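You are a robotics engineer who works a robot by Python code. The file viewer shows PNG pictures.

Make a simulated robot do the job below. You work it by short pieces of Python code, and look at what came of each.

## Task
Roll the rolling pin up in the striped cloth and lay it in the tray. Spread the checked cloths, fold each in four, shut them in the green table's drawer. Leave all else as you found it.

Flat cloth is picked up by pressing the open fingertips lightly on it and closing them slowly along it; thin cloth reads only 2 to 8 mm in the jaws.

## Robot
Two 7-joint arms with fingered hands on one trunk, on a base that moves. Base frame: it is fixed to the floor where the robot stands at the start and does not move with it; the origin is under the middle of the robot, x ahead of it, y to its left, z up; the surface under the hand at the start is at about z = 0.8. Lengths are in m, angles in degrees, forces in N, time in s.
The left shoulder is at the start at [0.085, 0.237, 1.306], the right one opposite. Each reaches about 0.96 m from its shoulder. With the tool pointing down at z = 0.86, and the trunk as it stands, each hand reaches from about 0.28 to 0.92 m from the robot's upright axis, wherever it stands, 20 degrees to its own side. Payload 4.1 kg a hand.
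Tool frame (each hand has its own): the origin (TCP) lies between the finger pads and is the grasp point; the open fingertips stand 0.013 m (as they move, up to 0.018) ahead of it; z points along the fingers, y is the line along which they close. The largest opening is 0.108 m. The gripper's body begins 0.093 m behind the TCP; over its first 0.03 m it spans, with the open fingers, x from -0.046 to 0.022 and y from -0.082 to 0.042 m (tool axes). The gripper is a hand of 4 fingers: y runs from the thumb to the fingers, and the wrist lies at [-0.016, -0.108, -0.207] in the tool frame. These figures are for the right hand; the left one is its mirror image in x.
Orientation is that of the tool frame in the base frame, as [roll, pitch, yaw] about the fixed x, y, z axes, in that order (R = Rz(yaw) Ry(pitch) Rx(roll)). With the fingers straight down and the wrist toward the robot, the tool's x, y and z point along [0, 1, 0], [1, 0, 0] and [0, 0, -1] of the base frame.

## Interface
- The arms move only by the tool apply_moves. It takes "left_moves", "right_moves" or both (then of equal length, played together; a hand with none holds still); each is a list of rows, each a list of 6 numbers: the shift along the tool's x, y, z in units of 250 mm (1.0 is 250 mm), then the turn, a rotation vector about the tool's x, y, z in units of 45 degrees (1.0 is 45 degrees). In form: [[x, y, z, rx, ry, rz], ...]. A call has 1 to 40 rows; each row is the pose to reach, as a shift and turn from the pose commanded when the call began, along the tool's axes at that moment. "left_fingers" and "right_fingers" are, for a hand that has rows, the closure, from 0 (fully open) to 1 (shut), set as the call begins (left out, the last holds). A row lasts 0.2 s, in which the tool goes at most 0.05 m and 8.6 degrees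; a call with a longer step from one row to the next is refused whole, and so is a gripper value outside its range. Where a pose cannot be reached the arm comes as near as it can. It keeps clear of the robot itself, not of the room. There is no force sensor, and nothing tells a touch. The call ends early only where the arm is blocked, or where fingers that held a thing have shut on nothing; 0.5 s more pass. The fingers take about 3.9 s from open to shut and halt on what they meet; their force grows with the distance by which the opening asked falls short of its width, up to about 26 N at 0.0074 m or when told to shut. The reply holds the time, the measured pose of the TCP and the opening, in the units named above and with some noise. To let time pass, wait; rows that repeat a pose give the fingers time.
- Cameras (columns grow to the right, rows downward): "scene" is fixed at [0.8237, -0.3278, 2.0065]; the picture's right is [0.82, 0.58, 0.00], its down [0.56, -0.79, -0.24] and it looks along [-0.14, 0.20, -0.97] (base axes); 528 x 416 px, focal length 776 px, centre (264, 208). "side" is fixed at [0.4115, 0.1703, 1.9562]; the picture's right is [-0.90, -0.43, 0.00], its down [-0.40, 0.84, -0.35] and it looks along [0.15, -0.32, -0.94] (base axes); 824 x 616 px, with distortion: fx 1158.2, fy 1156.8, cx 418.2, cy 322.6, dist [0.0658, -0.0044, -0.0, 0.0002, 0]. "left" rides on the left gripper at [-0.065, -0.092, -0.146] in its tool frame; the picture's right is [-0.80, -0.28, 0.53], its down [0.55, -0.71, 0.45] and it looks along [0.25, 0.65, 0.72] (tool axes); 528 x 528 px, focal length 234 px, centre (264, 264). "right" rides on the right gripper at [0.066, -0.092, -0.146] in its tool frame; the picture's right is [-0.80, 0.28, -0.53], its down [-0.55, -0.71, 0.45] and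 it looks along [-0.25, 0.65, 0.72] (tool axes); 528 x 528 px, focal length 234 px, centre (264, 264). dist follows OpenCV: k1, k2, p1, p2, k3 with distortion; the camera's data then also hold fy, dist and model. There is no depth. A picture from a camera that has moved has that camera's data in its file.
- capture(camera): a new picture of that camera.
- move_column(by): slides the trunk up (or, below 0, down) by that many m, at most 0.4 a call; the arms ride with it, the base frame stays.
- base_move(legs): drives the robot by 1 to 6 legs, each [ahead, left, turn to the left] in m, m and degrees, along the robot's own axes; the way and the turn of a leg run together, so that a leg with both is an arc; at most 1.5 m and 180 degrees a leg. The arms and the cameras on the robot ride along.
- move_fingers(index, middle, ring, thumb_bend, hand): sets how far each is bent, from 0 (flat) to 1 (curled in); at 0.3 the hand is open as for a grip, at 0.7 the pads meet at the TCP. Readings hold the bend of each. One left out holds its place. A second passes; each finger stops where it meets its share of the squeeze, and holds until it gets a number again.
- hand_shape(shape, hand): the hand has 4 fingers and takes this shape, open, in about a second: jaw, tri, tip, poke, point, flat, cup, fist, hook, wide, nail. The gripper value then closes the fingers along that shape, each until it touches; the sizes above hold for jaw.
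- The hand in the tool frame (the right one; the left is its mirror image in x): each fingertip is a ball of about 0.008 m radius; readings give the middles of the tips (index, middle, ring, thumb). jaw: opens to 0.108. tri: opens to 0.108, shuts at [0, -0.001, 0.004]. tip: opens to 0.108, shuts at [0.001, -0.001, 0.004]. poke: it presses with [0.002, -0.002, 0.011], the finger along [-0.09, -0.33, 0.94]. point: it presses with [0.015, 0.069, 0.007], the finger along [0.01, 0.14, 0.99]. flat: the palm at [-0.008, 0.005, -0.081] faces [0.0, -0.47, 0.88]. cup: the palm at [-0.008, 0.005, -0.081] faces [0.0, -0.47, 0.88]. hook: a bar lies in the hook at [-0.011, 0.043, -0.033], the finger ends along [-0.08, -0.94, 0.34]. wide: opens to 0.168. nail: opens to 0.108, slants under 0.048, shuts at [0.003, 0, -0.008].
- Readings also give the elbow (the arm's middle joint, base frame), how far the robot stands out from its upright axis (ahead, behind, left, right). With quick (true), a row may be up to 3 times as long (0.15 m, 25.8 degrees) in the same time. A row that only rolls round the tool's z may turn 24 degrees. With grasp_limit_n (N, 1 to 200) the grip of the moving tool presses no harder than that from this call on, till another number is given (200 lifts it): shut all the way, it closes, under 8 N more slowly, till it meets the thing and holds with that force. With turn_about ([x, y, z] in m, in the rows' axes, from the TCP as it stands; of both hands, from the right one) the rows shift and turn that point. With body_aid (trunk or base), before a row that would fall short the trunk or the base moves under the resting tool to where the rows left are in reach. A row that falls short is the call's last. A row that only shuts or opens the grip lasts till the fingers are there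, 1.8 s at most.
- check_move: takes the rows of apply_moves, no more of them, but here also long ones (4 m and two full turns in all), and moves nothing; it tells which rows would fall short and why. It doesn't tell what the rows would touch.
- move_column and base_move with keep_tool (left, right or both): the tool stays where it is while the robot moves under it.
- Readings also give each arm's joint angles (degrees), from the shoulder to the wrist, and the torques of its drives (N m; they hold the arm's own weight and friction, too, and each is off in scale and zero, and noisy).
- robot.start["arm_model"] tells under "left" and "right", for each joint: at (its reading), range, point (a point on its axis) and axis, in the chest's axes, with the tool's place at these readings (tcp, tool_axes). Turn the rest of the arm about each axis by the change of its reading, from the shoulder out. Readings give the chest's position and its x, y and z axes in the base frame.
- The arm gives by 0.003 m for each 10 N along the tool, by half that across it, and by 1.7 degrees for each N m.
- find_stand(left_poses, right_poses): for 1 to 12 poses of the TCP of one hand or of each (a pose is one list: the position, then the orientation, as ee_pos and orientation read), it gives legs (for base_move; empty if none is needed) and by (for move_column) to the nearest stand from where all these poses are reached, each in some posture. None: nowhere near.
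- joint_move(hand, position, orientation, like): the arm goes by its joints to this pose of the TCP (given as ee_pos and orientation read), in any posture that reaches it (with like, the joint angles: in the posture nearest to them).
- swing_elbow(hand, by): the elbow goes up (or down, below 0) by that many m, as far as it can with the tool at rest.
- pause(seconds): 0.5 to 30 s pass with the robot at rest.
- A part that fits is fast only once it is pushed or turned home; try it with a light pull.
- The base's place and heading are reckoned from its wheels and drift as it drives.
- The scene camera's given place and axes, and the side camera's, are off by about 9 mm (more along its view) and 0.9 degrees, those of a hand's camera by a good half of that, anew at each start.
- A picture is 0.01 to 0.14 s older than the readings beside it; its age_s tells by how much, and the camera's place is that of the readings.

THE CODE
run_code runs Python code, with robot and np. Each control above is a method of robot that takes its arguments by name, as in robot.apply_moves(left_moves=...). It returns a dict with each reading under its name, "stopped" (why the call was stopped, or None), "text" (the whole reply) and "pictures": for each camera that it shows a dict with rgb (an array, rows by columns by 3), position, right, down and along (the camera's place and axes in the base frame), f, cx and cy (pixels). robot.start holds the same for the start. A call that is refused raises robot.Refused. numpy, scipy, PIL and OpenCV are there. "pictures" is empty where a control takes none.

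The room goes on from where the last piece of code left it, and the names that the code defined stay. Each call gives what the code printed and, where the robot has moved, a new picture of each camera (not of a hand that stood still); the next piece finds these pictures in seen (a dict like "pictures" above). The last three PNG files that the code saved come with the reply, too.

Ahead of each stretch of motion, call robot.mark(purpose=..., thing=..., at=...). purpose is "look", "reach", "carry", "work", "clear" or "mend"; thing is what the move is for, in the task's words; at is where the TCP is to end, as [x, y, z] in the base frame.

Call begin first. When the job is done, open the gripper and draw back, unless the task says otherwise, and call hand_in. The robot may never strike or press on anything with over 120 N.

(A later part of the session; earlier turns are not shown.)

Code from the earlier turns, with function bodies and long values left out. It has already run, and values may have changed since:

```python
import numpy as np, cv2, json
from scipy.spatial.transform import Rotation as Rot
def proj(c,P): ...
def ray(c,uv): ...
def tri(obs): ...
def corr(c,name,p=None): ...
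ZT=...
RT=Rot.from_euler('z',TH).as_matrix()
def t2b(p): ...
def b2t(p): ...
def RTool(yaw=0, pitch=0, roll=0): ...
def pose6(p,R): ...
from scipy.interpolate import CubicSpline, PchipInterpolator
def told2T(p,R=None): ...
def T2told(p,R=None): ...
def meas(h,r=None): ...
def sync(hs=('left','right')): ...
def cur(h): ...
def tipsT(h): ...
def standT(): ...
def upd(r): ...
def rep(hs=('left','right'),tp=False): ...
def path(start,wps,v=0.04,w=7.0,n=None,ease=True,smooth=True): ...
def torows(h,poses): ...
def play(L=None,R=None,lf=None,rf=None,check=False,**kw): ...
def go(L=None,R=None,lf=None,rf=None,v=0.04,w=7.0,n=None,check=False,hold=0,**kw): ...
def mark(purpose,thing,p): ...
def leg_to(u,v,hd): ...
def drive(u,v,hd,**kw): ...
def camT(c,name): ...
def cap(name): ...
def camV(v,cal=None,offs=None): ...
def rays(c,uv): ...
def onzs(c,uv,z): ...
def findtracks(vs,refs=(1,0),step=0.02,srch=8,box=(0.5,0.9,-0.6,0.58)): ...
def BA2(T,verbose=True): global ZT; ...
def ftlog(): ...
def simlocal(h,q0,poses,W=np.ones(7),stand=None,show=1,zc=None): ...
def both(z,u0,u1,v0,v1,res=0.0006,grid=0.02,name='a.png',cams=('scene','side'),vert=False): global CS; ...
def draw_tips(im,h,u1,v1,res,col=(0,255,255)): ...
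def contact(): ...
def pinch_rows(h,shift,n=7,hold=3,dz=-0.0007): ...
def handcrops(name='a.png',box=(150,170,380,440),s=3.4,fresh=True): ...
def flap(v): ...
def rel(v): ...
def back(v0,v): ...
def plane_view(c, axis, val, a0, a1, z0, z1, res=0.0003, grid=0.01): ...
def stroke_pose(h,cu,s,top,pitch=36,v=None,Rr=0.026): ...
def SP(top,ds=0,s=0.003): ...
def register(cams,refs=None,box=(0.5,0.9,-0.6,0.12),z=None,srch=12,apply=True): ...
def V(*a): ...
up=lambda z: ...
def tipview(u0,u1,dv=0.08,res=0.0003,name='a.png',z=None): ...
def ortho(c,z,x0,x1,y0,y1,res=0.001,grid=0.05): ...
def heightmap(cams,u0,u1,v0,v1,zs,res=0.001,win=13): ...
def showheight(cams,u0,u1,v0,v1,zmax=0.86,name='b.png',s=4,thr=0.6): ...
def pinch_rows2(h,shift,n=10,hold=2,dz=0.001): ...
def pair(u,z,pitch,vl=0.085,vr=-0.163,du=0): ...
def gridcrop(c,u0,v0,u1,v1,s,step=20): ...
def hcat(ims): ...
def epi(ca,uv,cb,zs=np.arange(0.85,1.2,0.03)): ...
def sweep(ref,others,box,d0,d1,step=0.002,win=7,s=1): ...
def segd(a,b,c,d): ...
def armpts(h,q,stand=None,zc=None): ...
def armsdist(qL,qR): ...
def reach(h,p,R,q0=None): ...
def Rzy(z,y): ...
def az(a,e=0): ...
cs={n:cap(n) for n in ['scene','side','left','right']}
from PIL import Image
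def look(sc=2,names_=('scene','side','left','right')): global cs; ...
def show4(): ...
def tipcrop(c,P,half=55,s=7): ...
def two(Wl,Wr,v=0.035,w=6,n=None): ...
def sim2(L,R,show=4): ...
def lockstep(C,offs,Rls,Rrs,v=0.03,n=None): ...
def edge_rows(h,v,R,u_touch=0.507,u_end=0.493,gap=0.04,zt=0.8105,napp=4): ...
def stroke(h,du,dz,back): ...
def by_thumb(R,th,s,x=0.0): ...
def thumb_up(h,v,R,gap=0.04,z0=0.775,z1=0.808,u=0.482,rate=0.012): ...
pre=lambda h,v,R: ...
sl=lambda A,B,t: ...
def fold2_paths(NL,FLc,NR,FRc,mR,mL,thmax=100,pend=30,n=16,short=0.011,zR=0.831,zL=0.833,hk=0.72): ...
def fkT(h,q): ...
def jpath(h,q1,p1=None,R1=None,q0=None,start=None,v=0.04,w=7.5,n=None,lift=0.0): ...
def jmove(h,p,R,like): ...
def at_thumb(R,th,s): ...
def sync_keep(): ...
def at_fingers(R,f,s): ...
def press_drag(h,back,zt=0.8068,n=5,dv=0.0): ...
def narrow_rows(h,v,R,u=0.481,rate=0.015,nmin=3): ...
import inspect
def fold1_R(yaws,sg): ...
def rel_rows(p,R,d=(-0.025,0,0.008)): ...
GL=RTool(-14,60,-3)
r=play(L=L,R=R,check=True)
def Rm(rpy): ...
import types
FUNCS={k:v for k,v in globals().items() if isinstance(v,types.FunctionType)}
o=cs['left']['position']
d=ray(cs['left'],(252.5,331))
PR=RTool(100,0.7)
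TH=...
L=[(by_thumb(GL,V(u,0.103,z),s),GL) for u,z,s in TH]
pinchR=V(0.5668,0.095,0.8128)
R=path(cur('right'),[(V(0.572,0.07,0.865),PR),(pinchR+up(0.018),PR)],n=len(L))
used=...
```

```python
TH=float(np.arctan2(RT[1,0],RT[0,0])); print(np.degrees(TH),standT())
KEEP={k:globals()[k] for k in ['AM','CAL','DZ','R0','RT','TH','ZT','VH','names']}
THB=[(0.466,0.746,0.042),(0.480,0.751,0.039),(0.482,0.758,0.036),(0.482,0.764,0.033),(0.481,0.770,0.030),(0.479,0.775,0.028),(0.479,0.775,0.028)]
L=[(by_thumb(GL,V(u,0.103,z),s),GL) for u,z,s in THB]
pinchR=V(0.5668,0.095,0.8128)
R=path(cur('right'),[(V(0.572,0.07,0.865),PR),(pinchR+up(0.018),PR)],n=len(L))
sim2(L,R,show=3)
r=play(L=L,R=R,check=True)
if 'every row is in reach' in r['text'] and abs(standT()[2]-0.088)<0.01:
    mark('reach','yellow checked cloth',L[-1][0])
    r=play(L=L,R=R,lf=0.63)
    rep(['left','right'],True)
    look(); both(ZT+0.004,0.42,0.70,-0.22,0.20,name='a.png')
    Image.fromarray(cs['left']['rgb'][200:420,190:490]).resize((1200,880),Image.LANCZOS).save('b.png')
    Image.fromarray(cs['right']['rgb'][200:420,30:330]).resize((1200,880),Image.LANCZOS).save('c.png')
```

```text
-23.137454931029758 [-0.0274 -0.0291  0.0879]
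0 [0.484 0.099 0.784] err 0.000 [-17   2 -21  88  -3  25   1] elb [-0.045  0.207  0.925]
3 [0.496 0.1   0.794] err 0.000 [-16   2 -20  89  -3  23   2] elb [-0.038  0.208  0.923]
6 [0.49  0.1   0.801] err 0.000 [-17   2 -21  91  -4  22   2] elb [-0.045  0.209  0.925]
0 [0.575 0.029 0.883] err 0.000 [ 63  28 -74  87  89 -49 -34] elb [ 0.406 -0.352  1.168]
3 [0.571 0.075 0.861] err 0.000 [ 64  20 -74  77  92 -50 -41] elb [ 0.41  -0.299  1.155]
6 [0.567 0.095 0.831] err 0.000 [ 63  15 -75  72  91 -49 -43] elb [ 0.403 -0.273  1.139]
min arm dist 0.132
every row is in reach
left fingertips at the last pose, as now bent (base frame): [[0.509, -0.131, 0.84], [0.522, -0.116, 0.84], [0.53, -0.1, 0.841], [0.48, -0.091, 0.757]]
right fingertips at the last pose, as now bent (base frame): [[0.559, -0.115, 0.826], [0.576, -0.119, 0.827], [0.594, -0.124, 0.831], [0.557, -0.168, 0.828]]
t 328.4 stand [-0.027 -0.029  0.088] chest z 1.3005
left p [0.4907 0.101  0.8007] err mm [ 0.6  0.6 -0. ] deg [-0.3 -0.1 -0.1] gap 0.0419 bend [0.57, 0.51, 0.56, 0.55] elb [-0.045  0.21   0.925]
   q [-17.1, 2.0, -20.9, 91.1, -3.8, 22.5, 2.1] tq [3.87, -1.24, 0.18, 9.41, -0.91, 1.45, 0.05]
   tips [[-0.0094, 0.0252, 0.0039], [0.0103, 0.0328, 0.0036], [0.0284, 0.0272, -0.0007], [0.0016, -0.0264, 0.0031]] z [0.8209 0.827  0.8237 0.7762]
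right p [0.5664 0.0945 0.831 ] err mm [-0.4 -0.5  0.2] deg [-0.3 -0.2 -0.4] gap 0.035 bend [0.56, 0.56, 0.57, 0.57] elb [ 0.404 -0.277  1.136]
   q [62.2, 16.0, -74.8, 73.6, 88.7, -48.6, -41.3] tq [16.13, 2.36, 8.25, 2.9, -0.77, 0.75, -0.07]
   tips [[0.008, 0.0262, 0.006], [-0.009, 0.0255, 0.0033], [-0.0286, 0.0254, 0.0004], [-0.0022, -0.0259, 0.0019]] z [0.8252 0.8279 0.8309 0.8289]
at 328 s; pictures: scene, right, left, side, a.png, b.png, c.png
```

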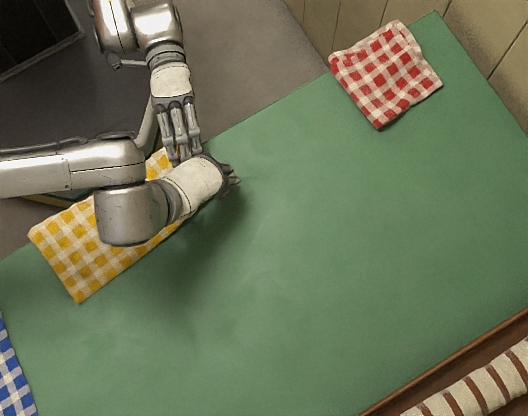

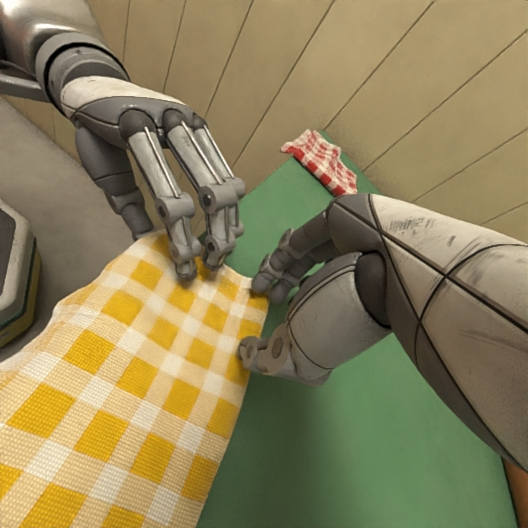

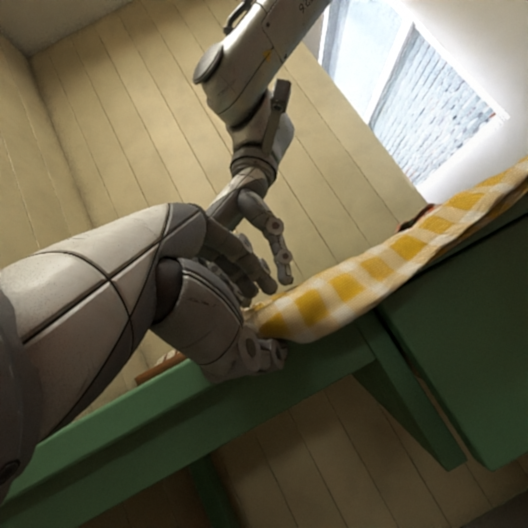

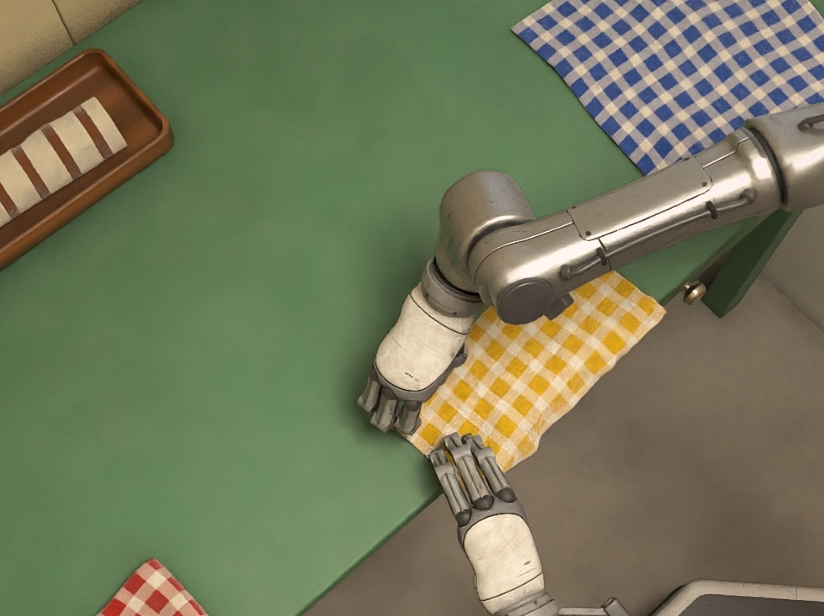

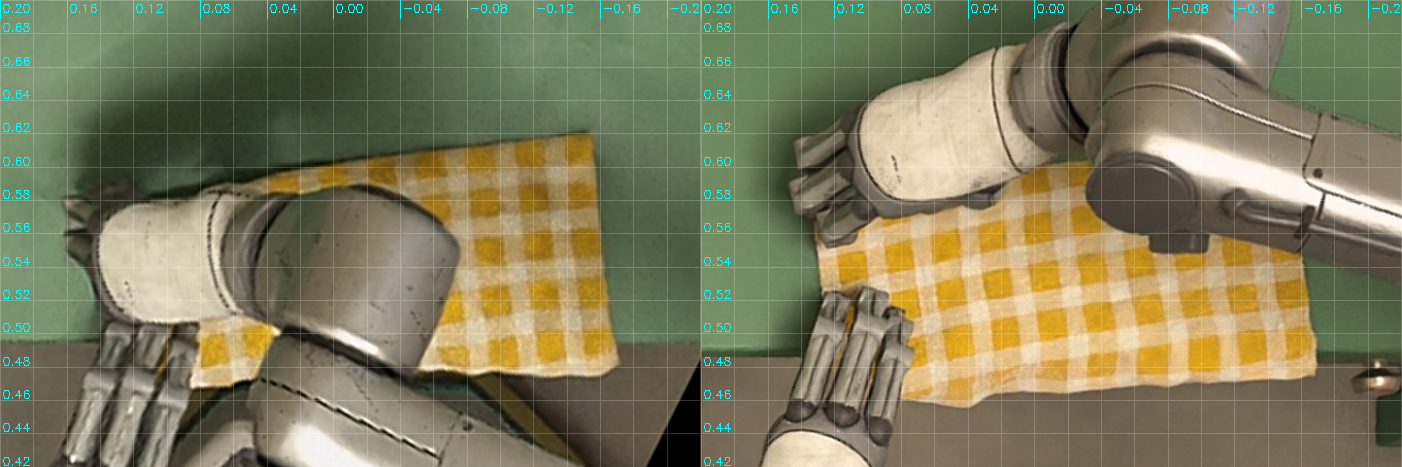

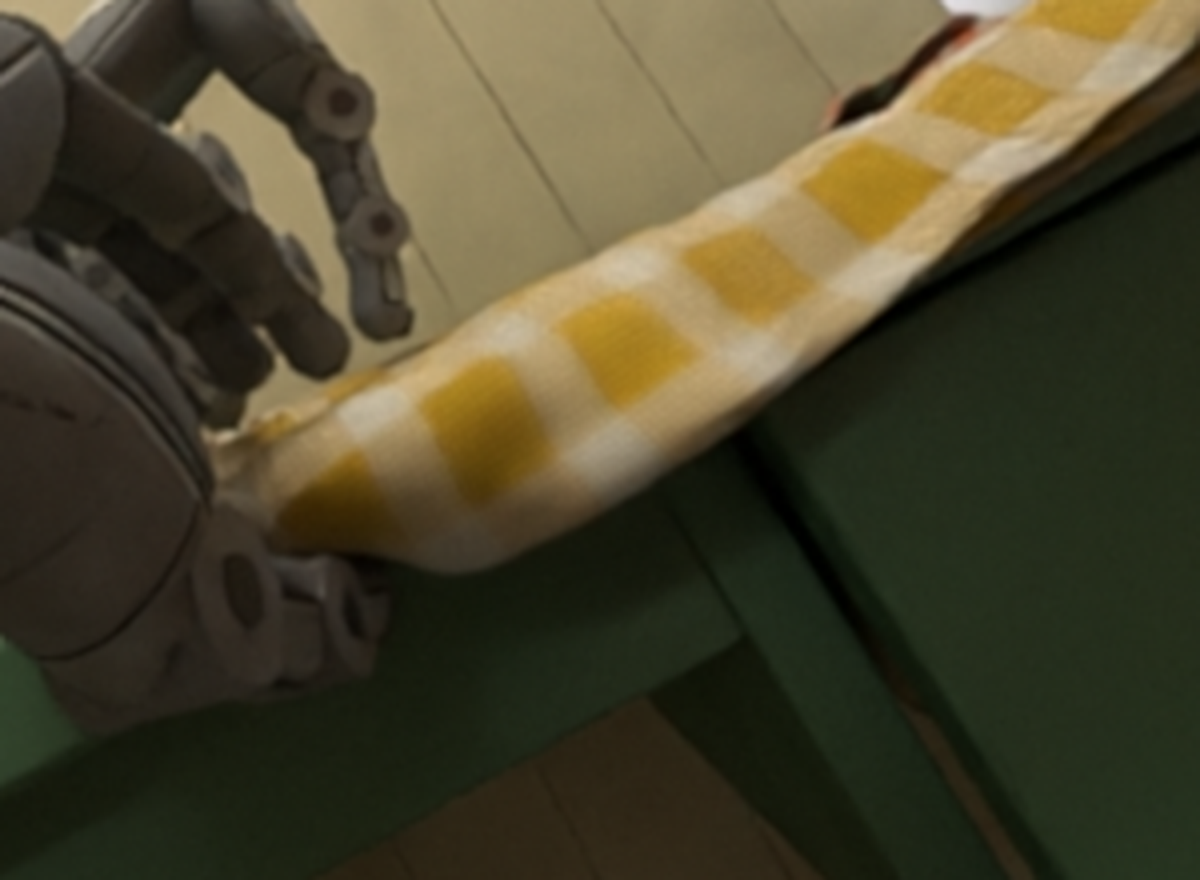

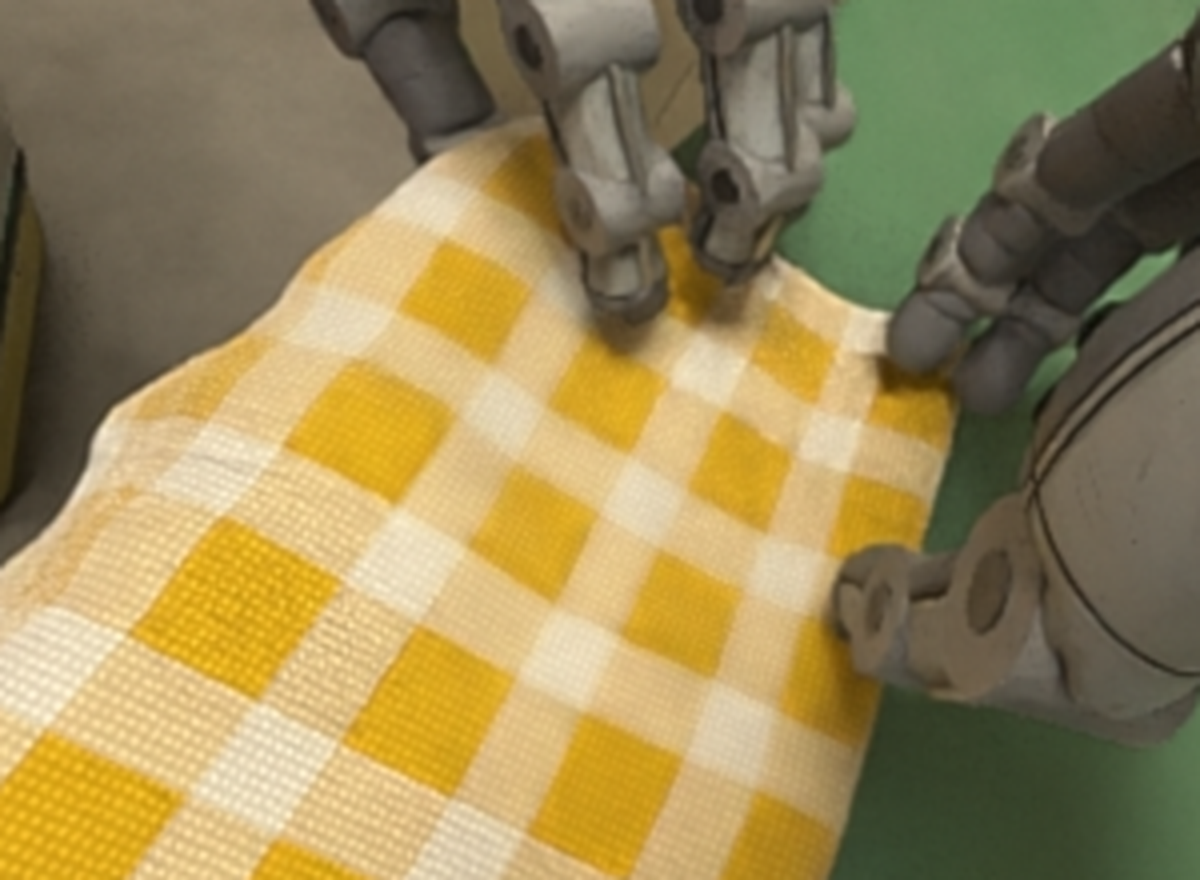

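```python
def thumb_arc(h,v,R,u0,u1,z0=0.775,z1=0.805,gap=0.04,rate=0.012,v1=None):
    s0=gap/2+0.008; rows=[]; v1=v if v1 is None else v1
    n=int(np.ceil((s0-0.006)/rate/0.2))
    for k in range(1,n+3):
        s=max(0.006,s0-rate*(0.2*k+0.25)); f=(s0-s)/(s0-0.006)
        rows.append((by_thumb(R,V(u0+(u1-u0)*f,v+(v1-v)*f,z0+(z1-z0)*f),s),R))
    return rows
L=thumb_arc('left',0.103,GL,0.479,0.465)
R=path(cur('right'),[(pinchR,PR)],n=5)
mark('reach','yellow checked cloth',L[-1][0])
r=play(L=L,R=R,lf=1,grasp_limit_n=7)
rep(['left','right'],True)
look(); both(ZT+0.004,0.42,0.70,-0.22,0.20,name='a.png')
Image.fromarray(cs['left']['rgb'][200:420,190:490]).resize((1200,880),Image.LANCZOS).save('b.png')
Image.fromarray(cs['right']['rgb'][200:420,30:330]).resize((1200,880),Image.LANCZOS).save('c.png')
```

```text
t 331.3 stand [-0.027 -0.029  0.088] chest z 1.3005
left p [0.4666 0.1036 0.8115] err mm [ 1.2  0.6 -0.2] deg [-0.2 -0.1 -0. ] gap 0.0 bend [0.69, 0.69, 0.72, 0.7] elb [-0.071  0.212  0.931]
   q [-20.9, 2.7, -21.8, 95.4, -4.8, 21.8, 2.5] tq [1.77, -1.46, -1.15, 7.55, -0.91, 1.12, 0.19]
   tips [[-0.01, 0.0055, 0.0052], [0.0101, 0.0064, 0.0054], [0.0261, 0.0007, 0.0009], [-0.0014, -0.0103, 0.0043]] z [0.814  0.8141 0.8109 0.8005]
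right p [0.5669 0.0948 0.8141] err mm [ 0.1 -0.2  1.3] deg [-0.2 -0.2 -0.4] gap 0.0363 bend [0.57, 0.57, 0.57, 0.56] elb [ 0.399 -0.27   1.127]
   q [61.0, 14.6, -74.8, 70.6, 89.0, -48.1, -43.8] tq [15.46, 2.32, 7.13, 2.18, -0.91, 0.44, -0.24]
   tips [[0.0082, 0.0245, 0.0038], [-0.0106, 0.0257, 0.0039], [-0.0286, 0.0254, 0.0004], [-0.0018, -0.0269, 0.003]] z [0.8105 0.8105 0.814  0.8109]
at 331 s; pictures: scene, right, left, side, a.png, b.png, c.png
```

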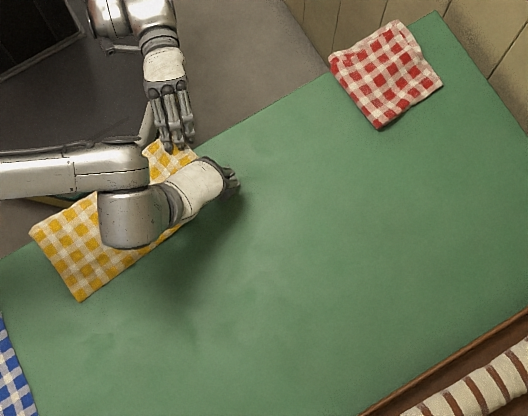

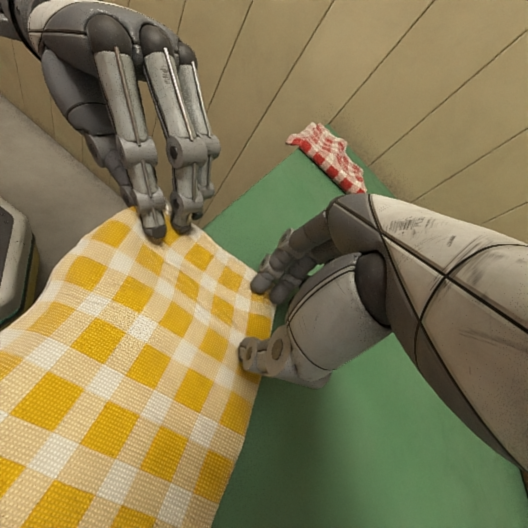

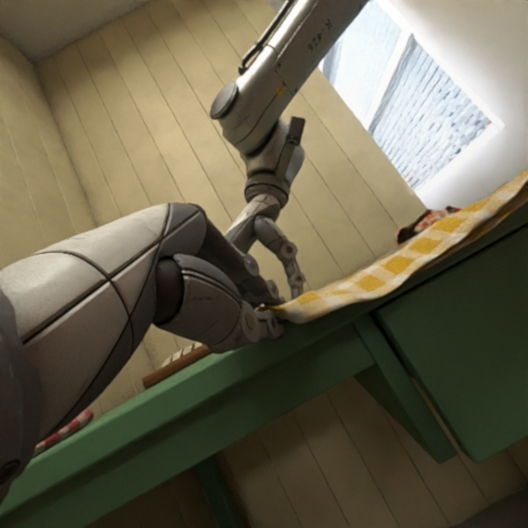

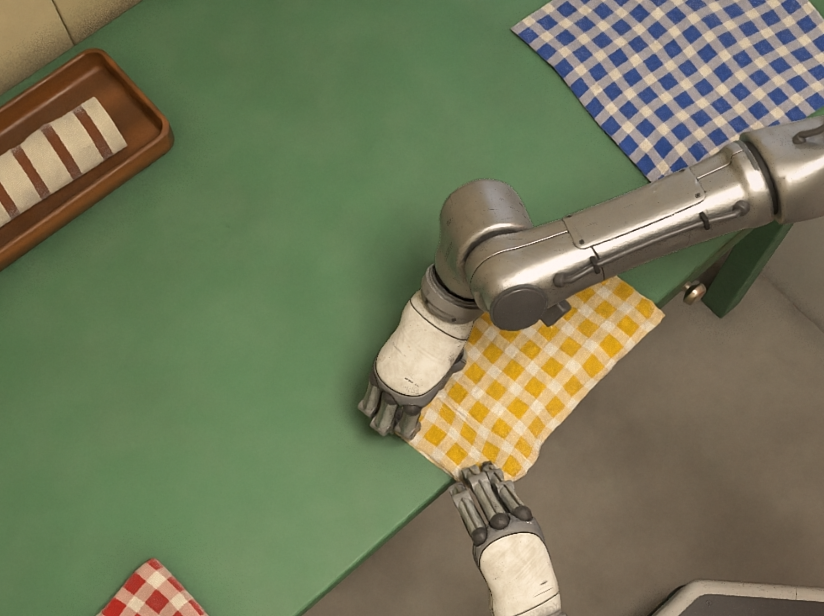

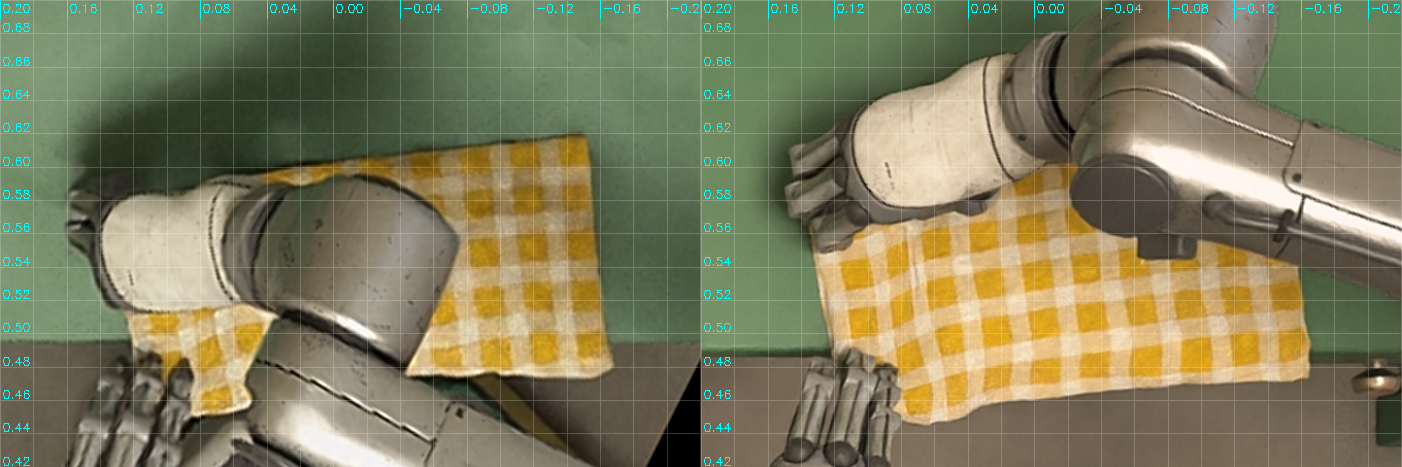

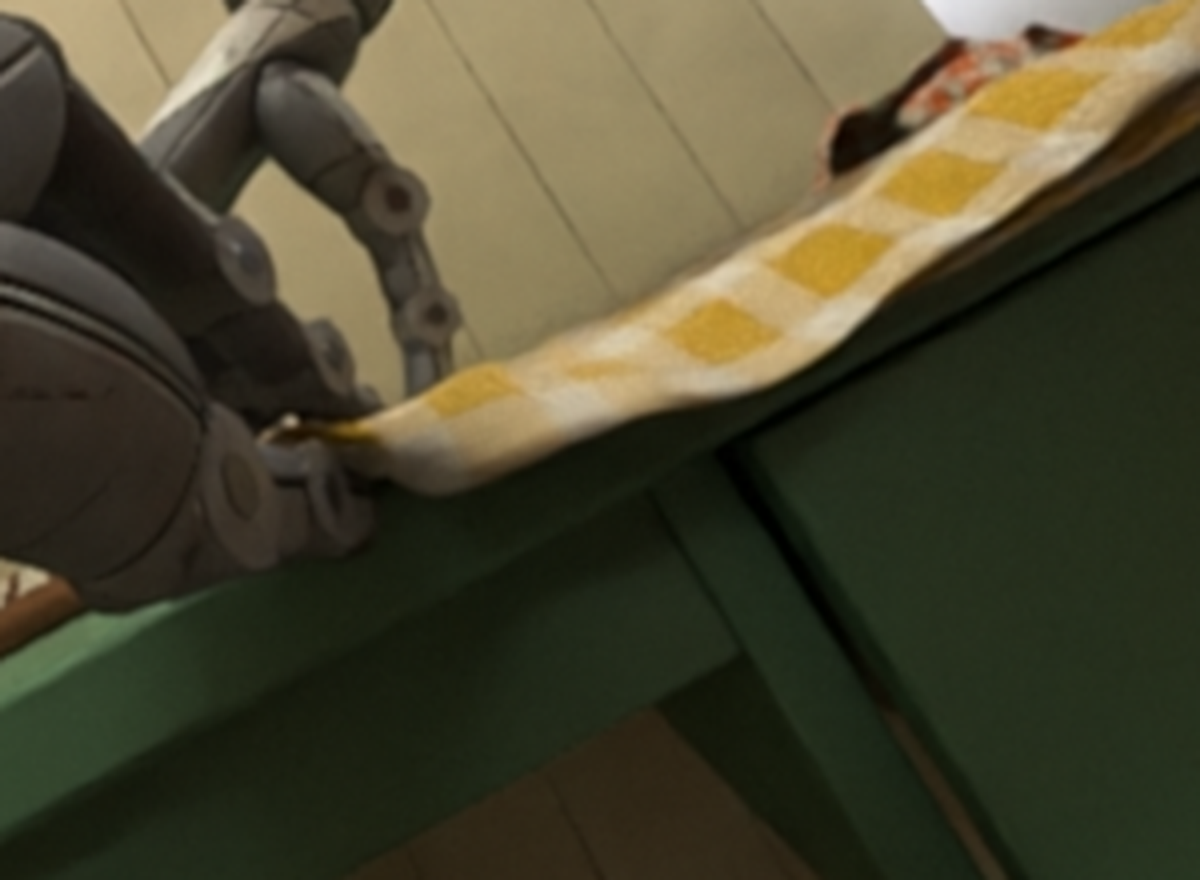

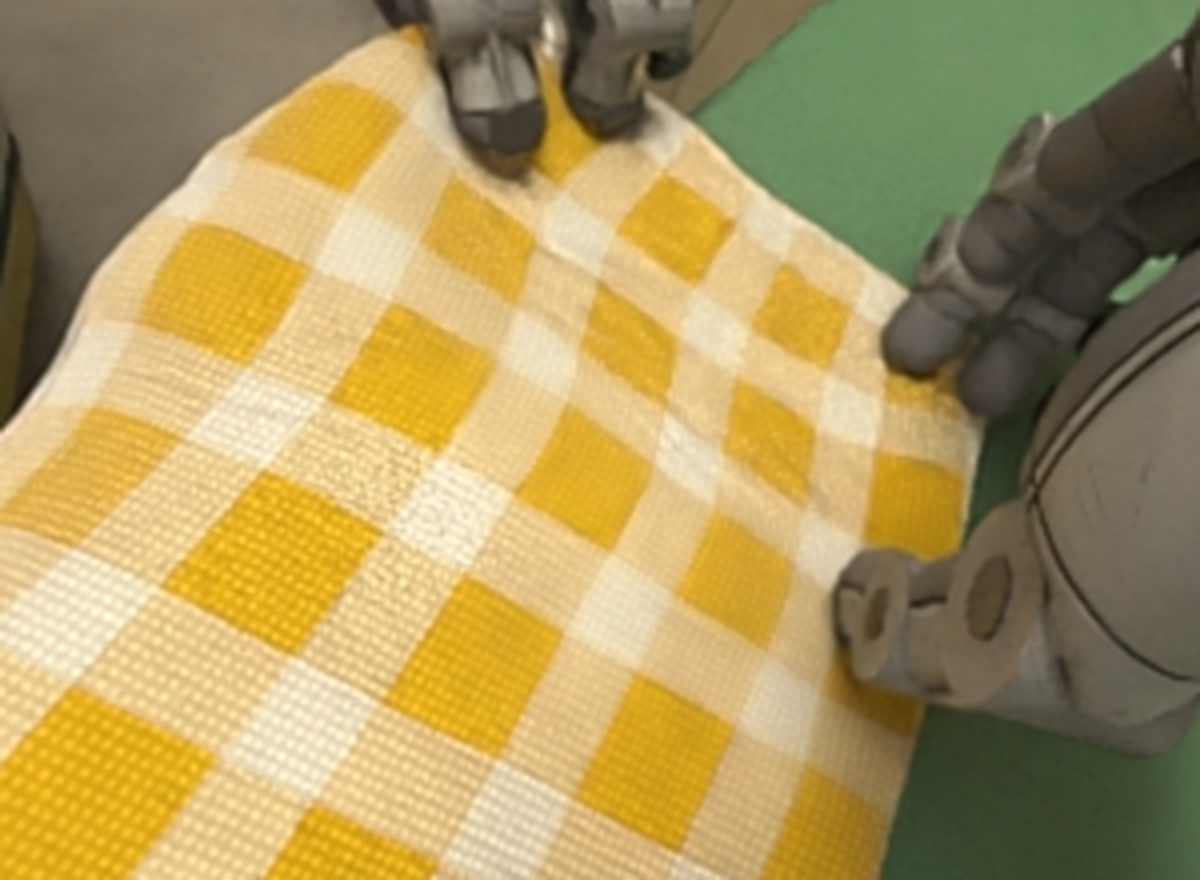

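```python
R=pinch_rows2('right',-0.016,n=7,hold=4,dz=0)
mark('reach','yellow checked cloth',R[-1][0])
r=play(R=R,rf=1,grasp_limit_n=7)
rep(['left','right'],True)
look(); both(ZT+0.004,0.42,0.70,-0.22,0.20,name='a.png')
Image.fromarray(cs['left']['rgb'][200:420,190:490]).resize((1200,880),Image.LANCZOS).save('b.png')
Image.fromarray(cs['right']['rgb'][200:420,30:330]).resize((1200,880),Image.LANCZOS).save('c.png')
```

```text
t 334.0 stand [-0.027 -0.029  0.088] chest z 1.3005
left p [0.4666 0.1036 0.8116] err mm [ 1.2  0.6 -0.1] deg [-0.4 -0.2 -0.1] gap 0.0 bend [0.69, 0.69, 0.72, 0.7] elb [-0.07   0.212  0.931]
   q [-20.9, 2.7, -21.8, 95.4, -4.8, 21.8, 2.5] tq [1.6, -2.0, -0.8, 8.27, -0.93, 1.18, 0.13]
   tips [[-0.01, 0.0055, 0.0052], [0.0101, 0.0064, 0.0054], [0.0261, 0.0007, 0.0009], [-0.0017, -0.0094, 0.0051]] z [0.8141 0.8142 0.8109 0.801 ]
right p [0.5687 0.0804 0.8155] err mm [-0.9  1.1  2.7] deg [-0.1 -0.2 -0.4] gap 0.0 bend [0.68, 0.7, 0.72, 0.7] elb [ 0.399 -0.283  1.127]
   q [60.5, 16.4, -74.3, 72.2, 89.3, -48.6, -44.4] tq [14.61, 3.77, 6.25, 1.34, -1.56, 0.04, -0.23]
   tips [[0.0089, 0.0053, 0.0057], [-0.0103, 0.0056, 0.0046], [-0.027, 0.0007, 0.0], [0.0003, -0.0111, 0.0036]] z [0.8098 0.811  0.8156 0.8118]
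at 334 s; pictures: scene, right, side, a.png, b.png, c.png
```

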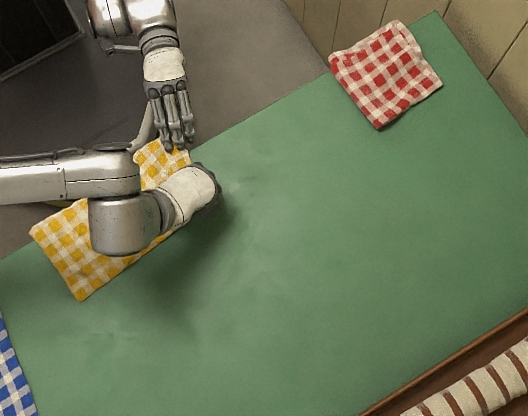

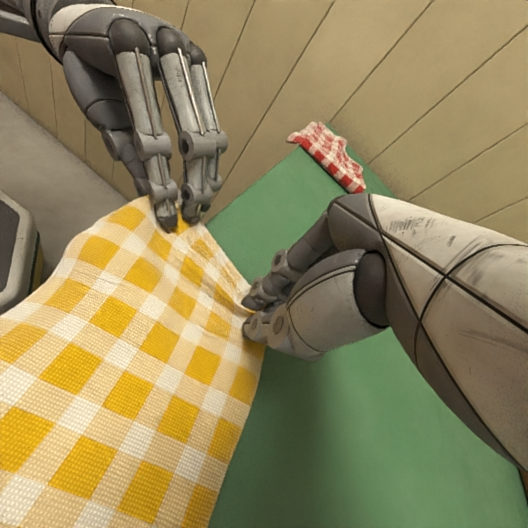

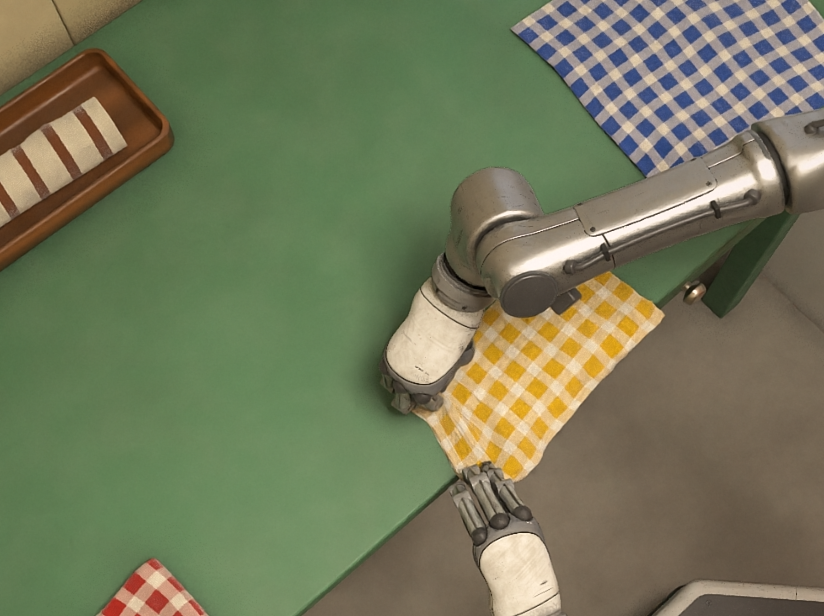

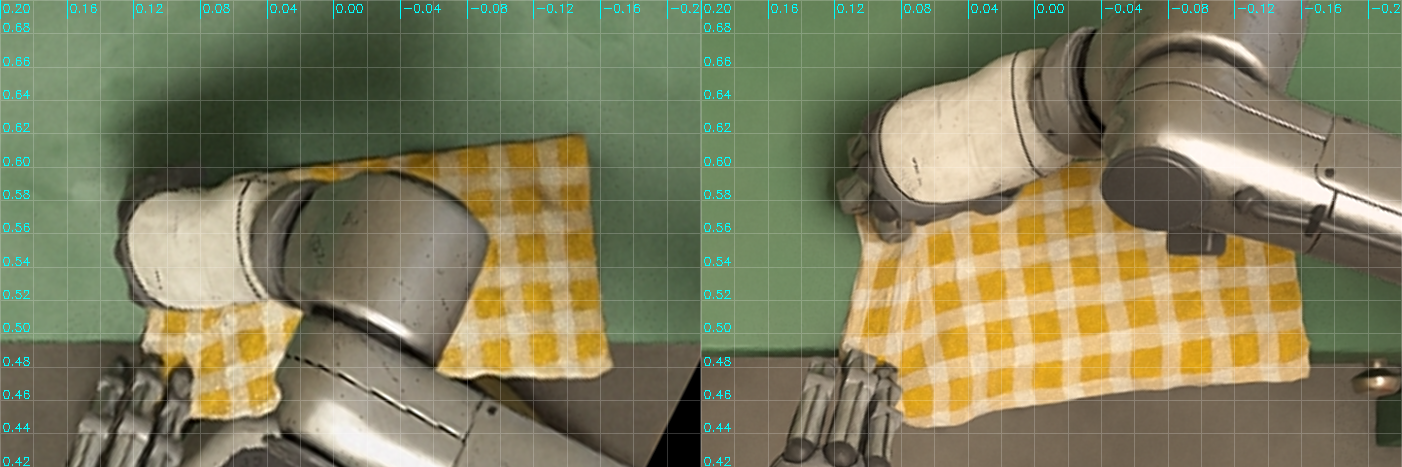

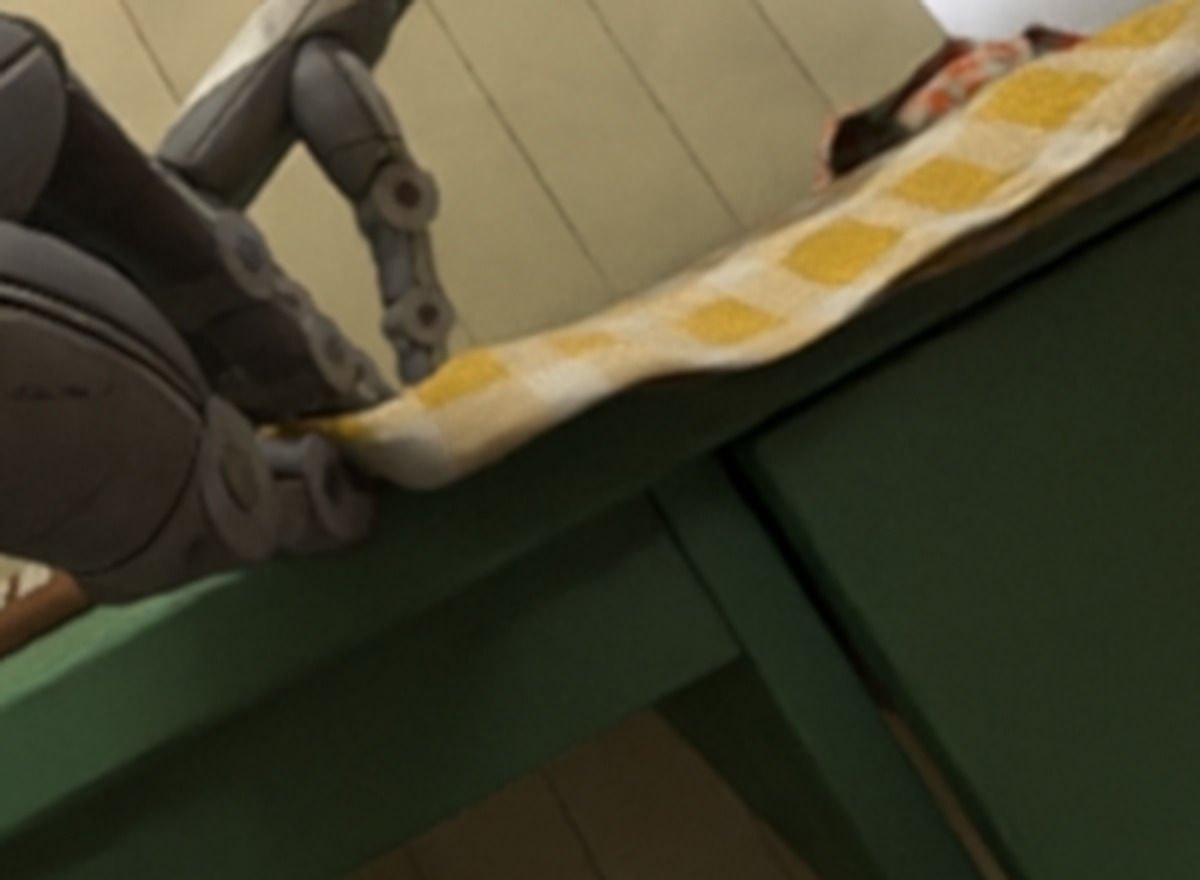

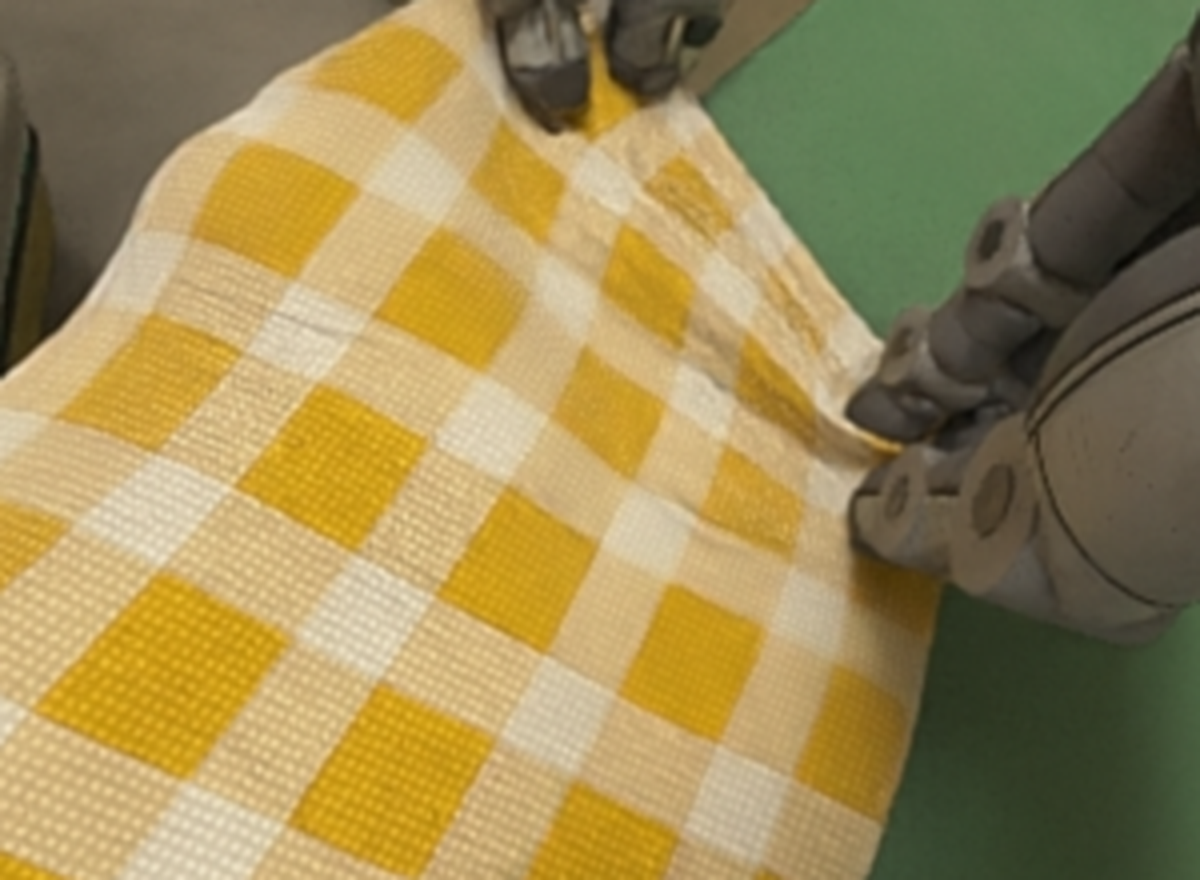

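```python
def fold2g(N0,F0,N1,F1,hN,mN,mF,Rend,pend=30,n=17,short=0.011,zN=0.831,zF=0.833,hk=0.72):
    """strip end N0,F0 (moving) goes onto N1,F1. hN: hand with the overhang grip (material mN); other hand pinches at mF"""
    N0,F0,N1,F1=[np.array(x,float) for x in (N0,F0,N1,F1)]
    m0=(N0+N1)/2; m1=(F0+F1)/2; a=(m1-m0)/np.linalg.norm(m1-m0); d=np.array([-a[1],a[0]]); sg=np.sign((N1-N0)@d); d=d*sg
    wt=np.ones(n); wt[0]=0.5; wt[-1]=0.35; wt[-2]=0.75; t=np.cumsum(wt)/wt.sum()
    prof_=PchipInterpolator([0,0.10,0.5,0.86,1.0],[0,0.36,1,0.30,0]); hor=PchipInterpolator([0,0.12,0.5,0.88,1],[0,0.075,0.5,0.925,1])
    hF='left' if hN=='right' else 'right'; out={}
    for h,m,ze in ((hN,mN,zN),(hF,mF,zF)):
        p,R=cur(h); r=-(np.array(m)-m0)@d; e=np.append(np.array(m)+d*(2*r-short),ze); rows=[]
        for ti in t:
            x=float(hor(ti)); q=p+(e-p)*x; q[2]+=max(0,0.803+hk*r+0.01-(p[2]+ze)/2)*float(prof_(x))
            if h==hN: Rr=sl(R,Rend,min(1,ti/0.88))
            else: Rr=Rot.from_rotvec(np.append(a,0)*np.radians(-sg*pend*ti**1.5)).as_matrix()@R
            rows.append((q,Rr))
        out[h]=rows; print(h,'r',round(r,3),'end',np.round(e,3))
    print('axis',np.round(a,3),'sep',[round(float(np.linalg.norm(x[0]-y[0])),3) for x,y in zip(out['left'],out['right'])])
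    return out['left'],out['right']
RendL=Rzy((0.9,-0.15,-0.4),(-0.2,-0.95,-0.15))
L,R=fold2g((0.437,0.115),(0.576,0.132),(0.475,-0.165),(0.618,-0.150),'left',(0.467,0.101),(0.567,0.095),RendL)
sim2(L,R,show=2)
r=play(L=L,R=R,check=True)
for k in (0,4,8,12,16):
    print(k,'Lcam',np.round(L[k][0]+L[k][1]@V(-0.065,-0.092,-0.146),3),'Rcam',np.round(R[k][0]+R[k][1]@V(0.066,-0.092,-0.146),3),'Lwrist',np.round(L[k][0]+L[k][1]@V(0.016,-0.108,-0.207),3))
```

```text
left r 0.124 end [ 0.494 -0.134  0.831]
right r 0.107 end [ 0.59  -0.106  0.833]
axis [0.994 0.113] sep [0.107, 0.106, 0.105, 0.104, 0.103, 0.102, 0.102, 0.101, 0.101, 0.1, 0.1, 0.099, 0.099, 0.1, 0.1, 0.1, 0.1]
0 [0.466 0.099 0.818] err 0.000 [-21   4 -23  97  -7  20   1] elb [-0.071  0.218  0.931]
2 [0.469 0.077 0.845] err 0.000 [-19   8 -27 101 -14  15  -2] elb [-0.063  0.245  0.931]
4 [0.472 0.045 0.872] err 0.000 [-16  12 -32 106 -21   7  -4] elb [-0.043  0.273  0.93 ]
6 [0.477 0.008 0.896] err 0.000 [-10  17 -40 109 -26  -3  -6] elb [-0.003  0.305  0.93 ]
8 [ 0.481 -0.028  0.901] err 0.000 [ -1  22 -49 110 -30 -12  -8] elb [0.055 0.334 0.936]
10 [ 0.485 -0.065  0.88 ] err 0.000 [  8  24 -58 106 -31 -19 -12] elb [0.113 0.34  0.945]
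12 [ 0.49  -0.1    0.853] err 0.000 [ 17  24 -68 102 -29 -26 -17] elb [0.173 0.333 0.959]
14 [ 0.493 -0.125  0.837] err 0.000 [ 23  22 -74  98 -26 -30 -20] elb [0.21  0.317 0.97 ]
16 [ 0.494 -0.134  0.831] err 0.000 [ 23  21 -74  96 -27 -30 -20] elb [0.208 0.306 0.966]
0 [0.57  0.076 0.818] err 0.000 [ 61  16 -74  71  91 -49 -46] elb [ 0.398 -0.284  1.129]
2 [0.572 0.059 0.84 ] err 0.000 [ 61  21 -72  76  92 -50 -46] elb [ 0.399 -0.311  1.137]
4 [0.575 0.034 0.864] err 0.000 [ 60  26 -69  81  95 -51 -48] elb [ 0.397 -0.344  1.144]
6 [0.578 0.005 0.884] err 0.000 [ 58  30 -66  84  99 -52 -52] elb [ 0.389 -0.377  1.147]
8 [ 0.581 -0.023  0.889] err 0.000 [ 56  33 -62  84 104 -53 -58] elb [ 0.377 -0.401  1.142]
10 [ 0.584 -0.052  0.872] err 0.000 [ 51  34 -58  80 110 -55 -68] elb [ 0.361 -0.414  1.125]
12 [ 0.587 -0.079  0.851] err 0.000 [ 48  34 -53  74 116 -60 -79] elb [ 0.347 -0.418  1.106]
14 [ 0.589 -0.099  0.838] err 0.000 [ 45  33 -49  66 121 -65 -88] elb [ 0.339 -0.415  1.092]
16 [ 0.59  -0.106  0.833] err 0.000 [ 45  31 -46  62 123 -68 -93] elb [ 0.337 -0.409  1.086]
min arm dist 0.146
every row is in reach
left fingertips at the last pose, as now bent (base frame): [[0.402, -0.327, 0.819], [0.407, -0.335, 0.837], [0.41, -0.334, 0.855], [0.413, -0.319, 0.829]]
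right fingertips at the last pose, as now bent (base frame): [[0.495, -0.327, 0.831], [0.514, -0.332, 0.832], [0.528, -0.343, 0.834], [0.5, -0.343, 0.824]]
0 Lcam [0.282 0.091 0.809] Rcam [ 0.521 -0.028  0.962] Lwrist [0.249 0.186 0.828]
4 Lcam [0.293 0.081 0.846] Rcam [ 0.527 -0.081  1.001] Lwrist [0.274 0.165 0.902]
8 Lcam [0.317 0.054 0.879] Rcam [ 0.535 -0.155  1.01 ] Lwrist [0.303 0.11  0.964]
12 Lcam [0.347 0.018 0.856] Rcam [ 0.543 -0.229  0.95 ] Lwrist [0.329 0.037 0.955]
16 Lcam [ 0.359 -0.009  0.844] Rcam [ 0.548 -0.269  0.91 ] Lwrist [ 0.337 -0.003  0.944]
at 334 s; pictures: scene, side
```

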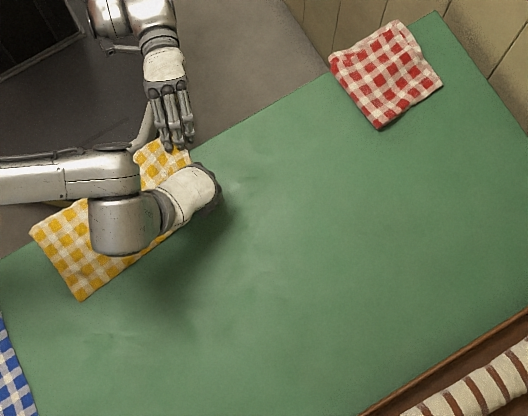

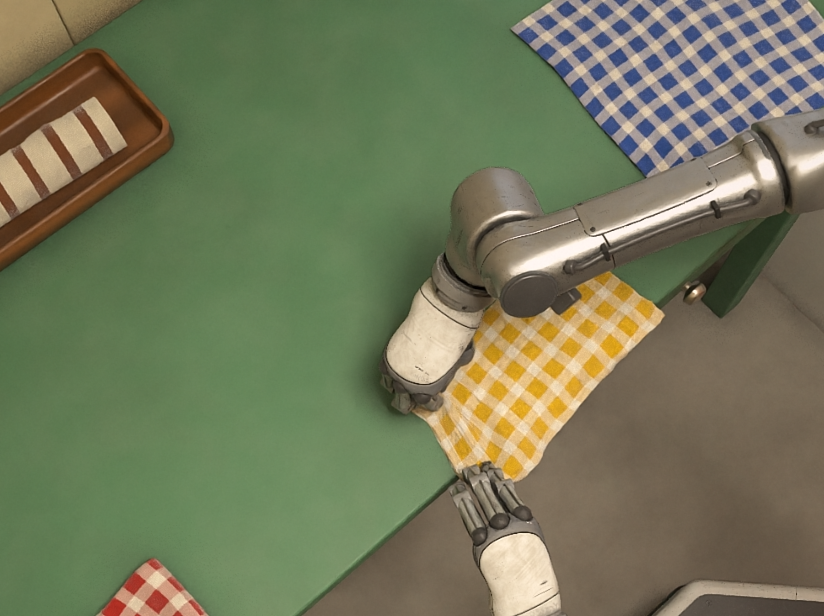

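```python
L,R=fold2g((0.437,0.115),(0.576,0.132),(0.475,-0.165),(0.618,-0.150),'left',(0.469,0.101),(0.572,0.095),RendL)
r=play(L=L,R=R,check=True)
if 'every row is in reach' in r['text']:
    mark('work','yellow checked cloth',L[-1][0])
    r=play(L=L,R=R,lf=1,rf=1,grasp_limit_n=10)
    rep(['left','right'],True)
    look(); both(ZT+0.008,0.42,0.70,-0.24,0.10,res=0.0005,name='a.png')
    Image.fromarray(np.hstack([cs['left']['rgb'],cs['right']['rgb']])).resize((1584,792),Image.LANCZOS).save('c.png')
```

```text
left r 0.124 end [ 0.496 -0.134  0.831]
right r 0.106 end [ 0.595 -0.105  0.833]
axis [0.994 0.113] sep [0.107, 0.106, 0.105, 0.105, 0.104, 0.103, 0.103, 0.102, 0.102, 0.102, 0.102, 0.102, 0.102, 0.102, 0.103, 0.103, 0.103]
every row is in reach
left fingertips at the last pose, as now bent (base frame): [[0.404, -0.327, 0.819], [0.409, -0.336, 0.837], [0.412, -0.335, 0.855], [0.415, -0.319, 0.829]]
right fingertips at the last pose, as now bent (base frame): [[0.5, -0.328, 0.831], [0.519, -0.333, 0.832], [0.533, -0.344, 0.834], [0.505, -0.344, 0.824]]
t 337.9 stand [-0.027 -0.029  0.088] chest z 1.3007
left p [ 0.4965 -0.1339  0.8309] err mm [ 0.9  0.1 -0.1] deg [-0.1 -0.1  0. ] gap 0.0 bend [0.69, 0.7, 0.72, 0.7] elb [0.21  0.307 0.966]
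   q [23.3, 20.7, -74.2, 95.9, -27.6, -29.6, -19.6] tq [13.74, -0.55, 5.13, 7.66, -0.97, 0.64, 0.17]
   tips [[-0.0096, 0.0048, 0.0044], [0.0092, 0.0042, 0.0068], [0.0261, 0.0007, 0.0009], [-0.0017, -0.0094, 0.0051]] z [0.8198 0.8359 0.8541 0.8287]
right p [ 0.5942 -0.1055  0.8331] err mm [-0.5 -0.5  0.1] deg [-0.1 -0.3 -0.4] gap 0.0 bend [0.69, 0.7, 0.72, 0.7] elb [ 0.337 -0.41   1.084]
   q [44.2, 31.5, -45.4, 62.6, 122.4, -67.7, -92.2] tq [15.82, 5.91, 6.71, 3.99, 0.77, 0.06, -0.06]
   tips [[0.0089, 0.0032, 0.0052], [-0.0096, 0.0055, 0.0067], [-0.027, 0.0007, 0.0], [0.0011, -0.0112, 0.0045]] z [0.8299 0.8305 0.8344 0.8235]
at 338 s; pictures: scene, right, left, side, a.png, c.png
```

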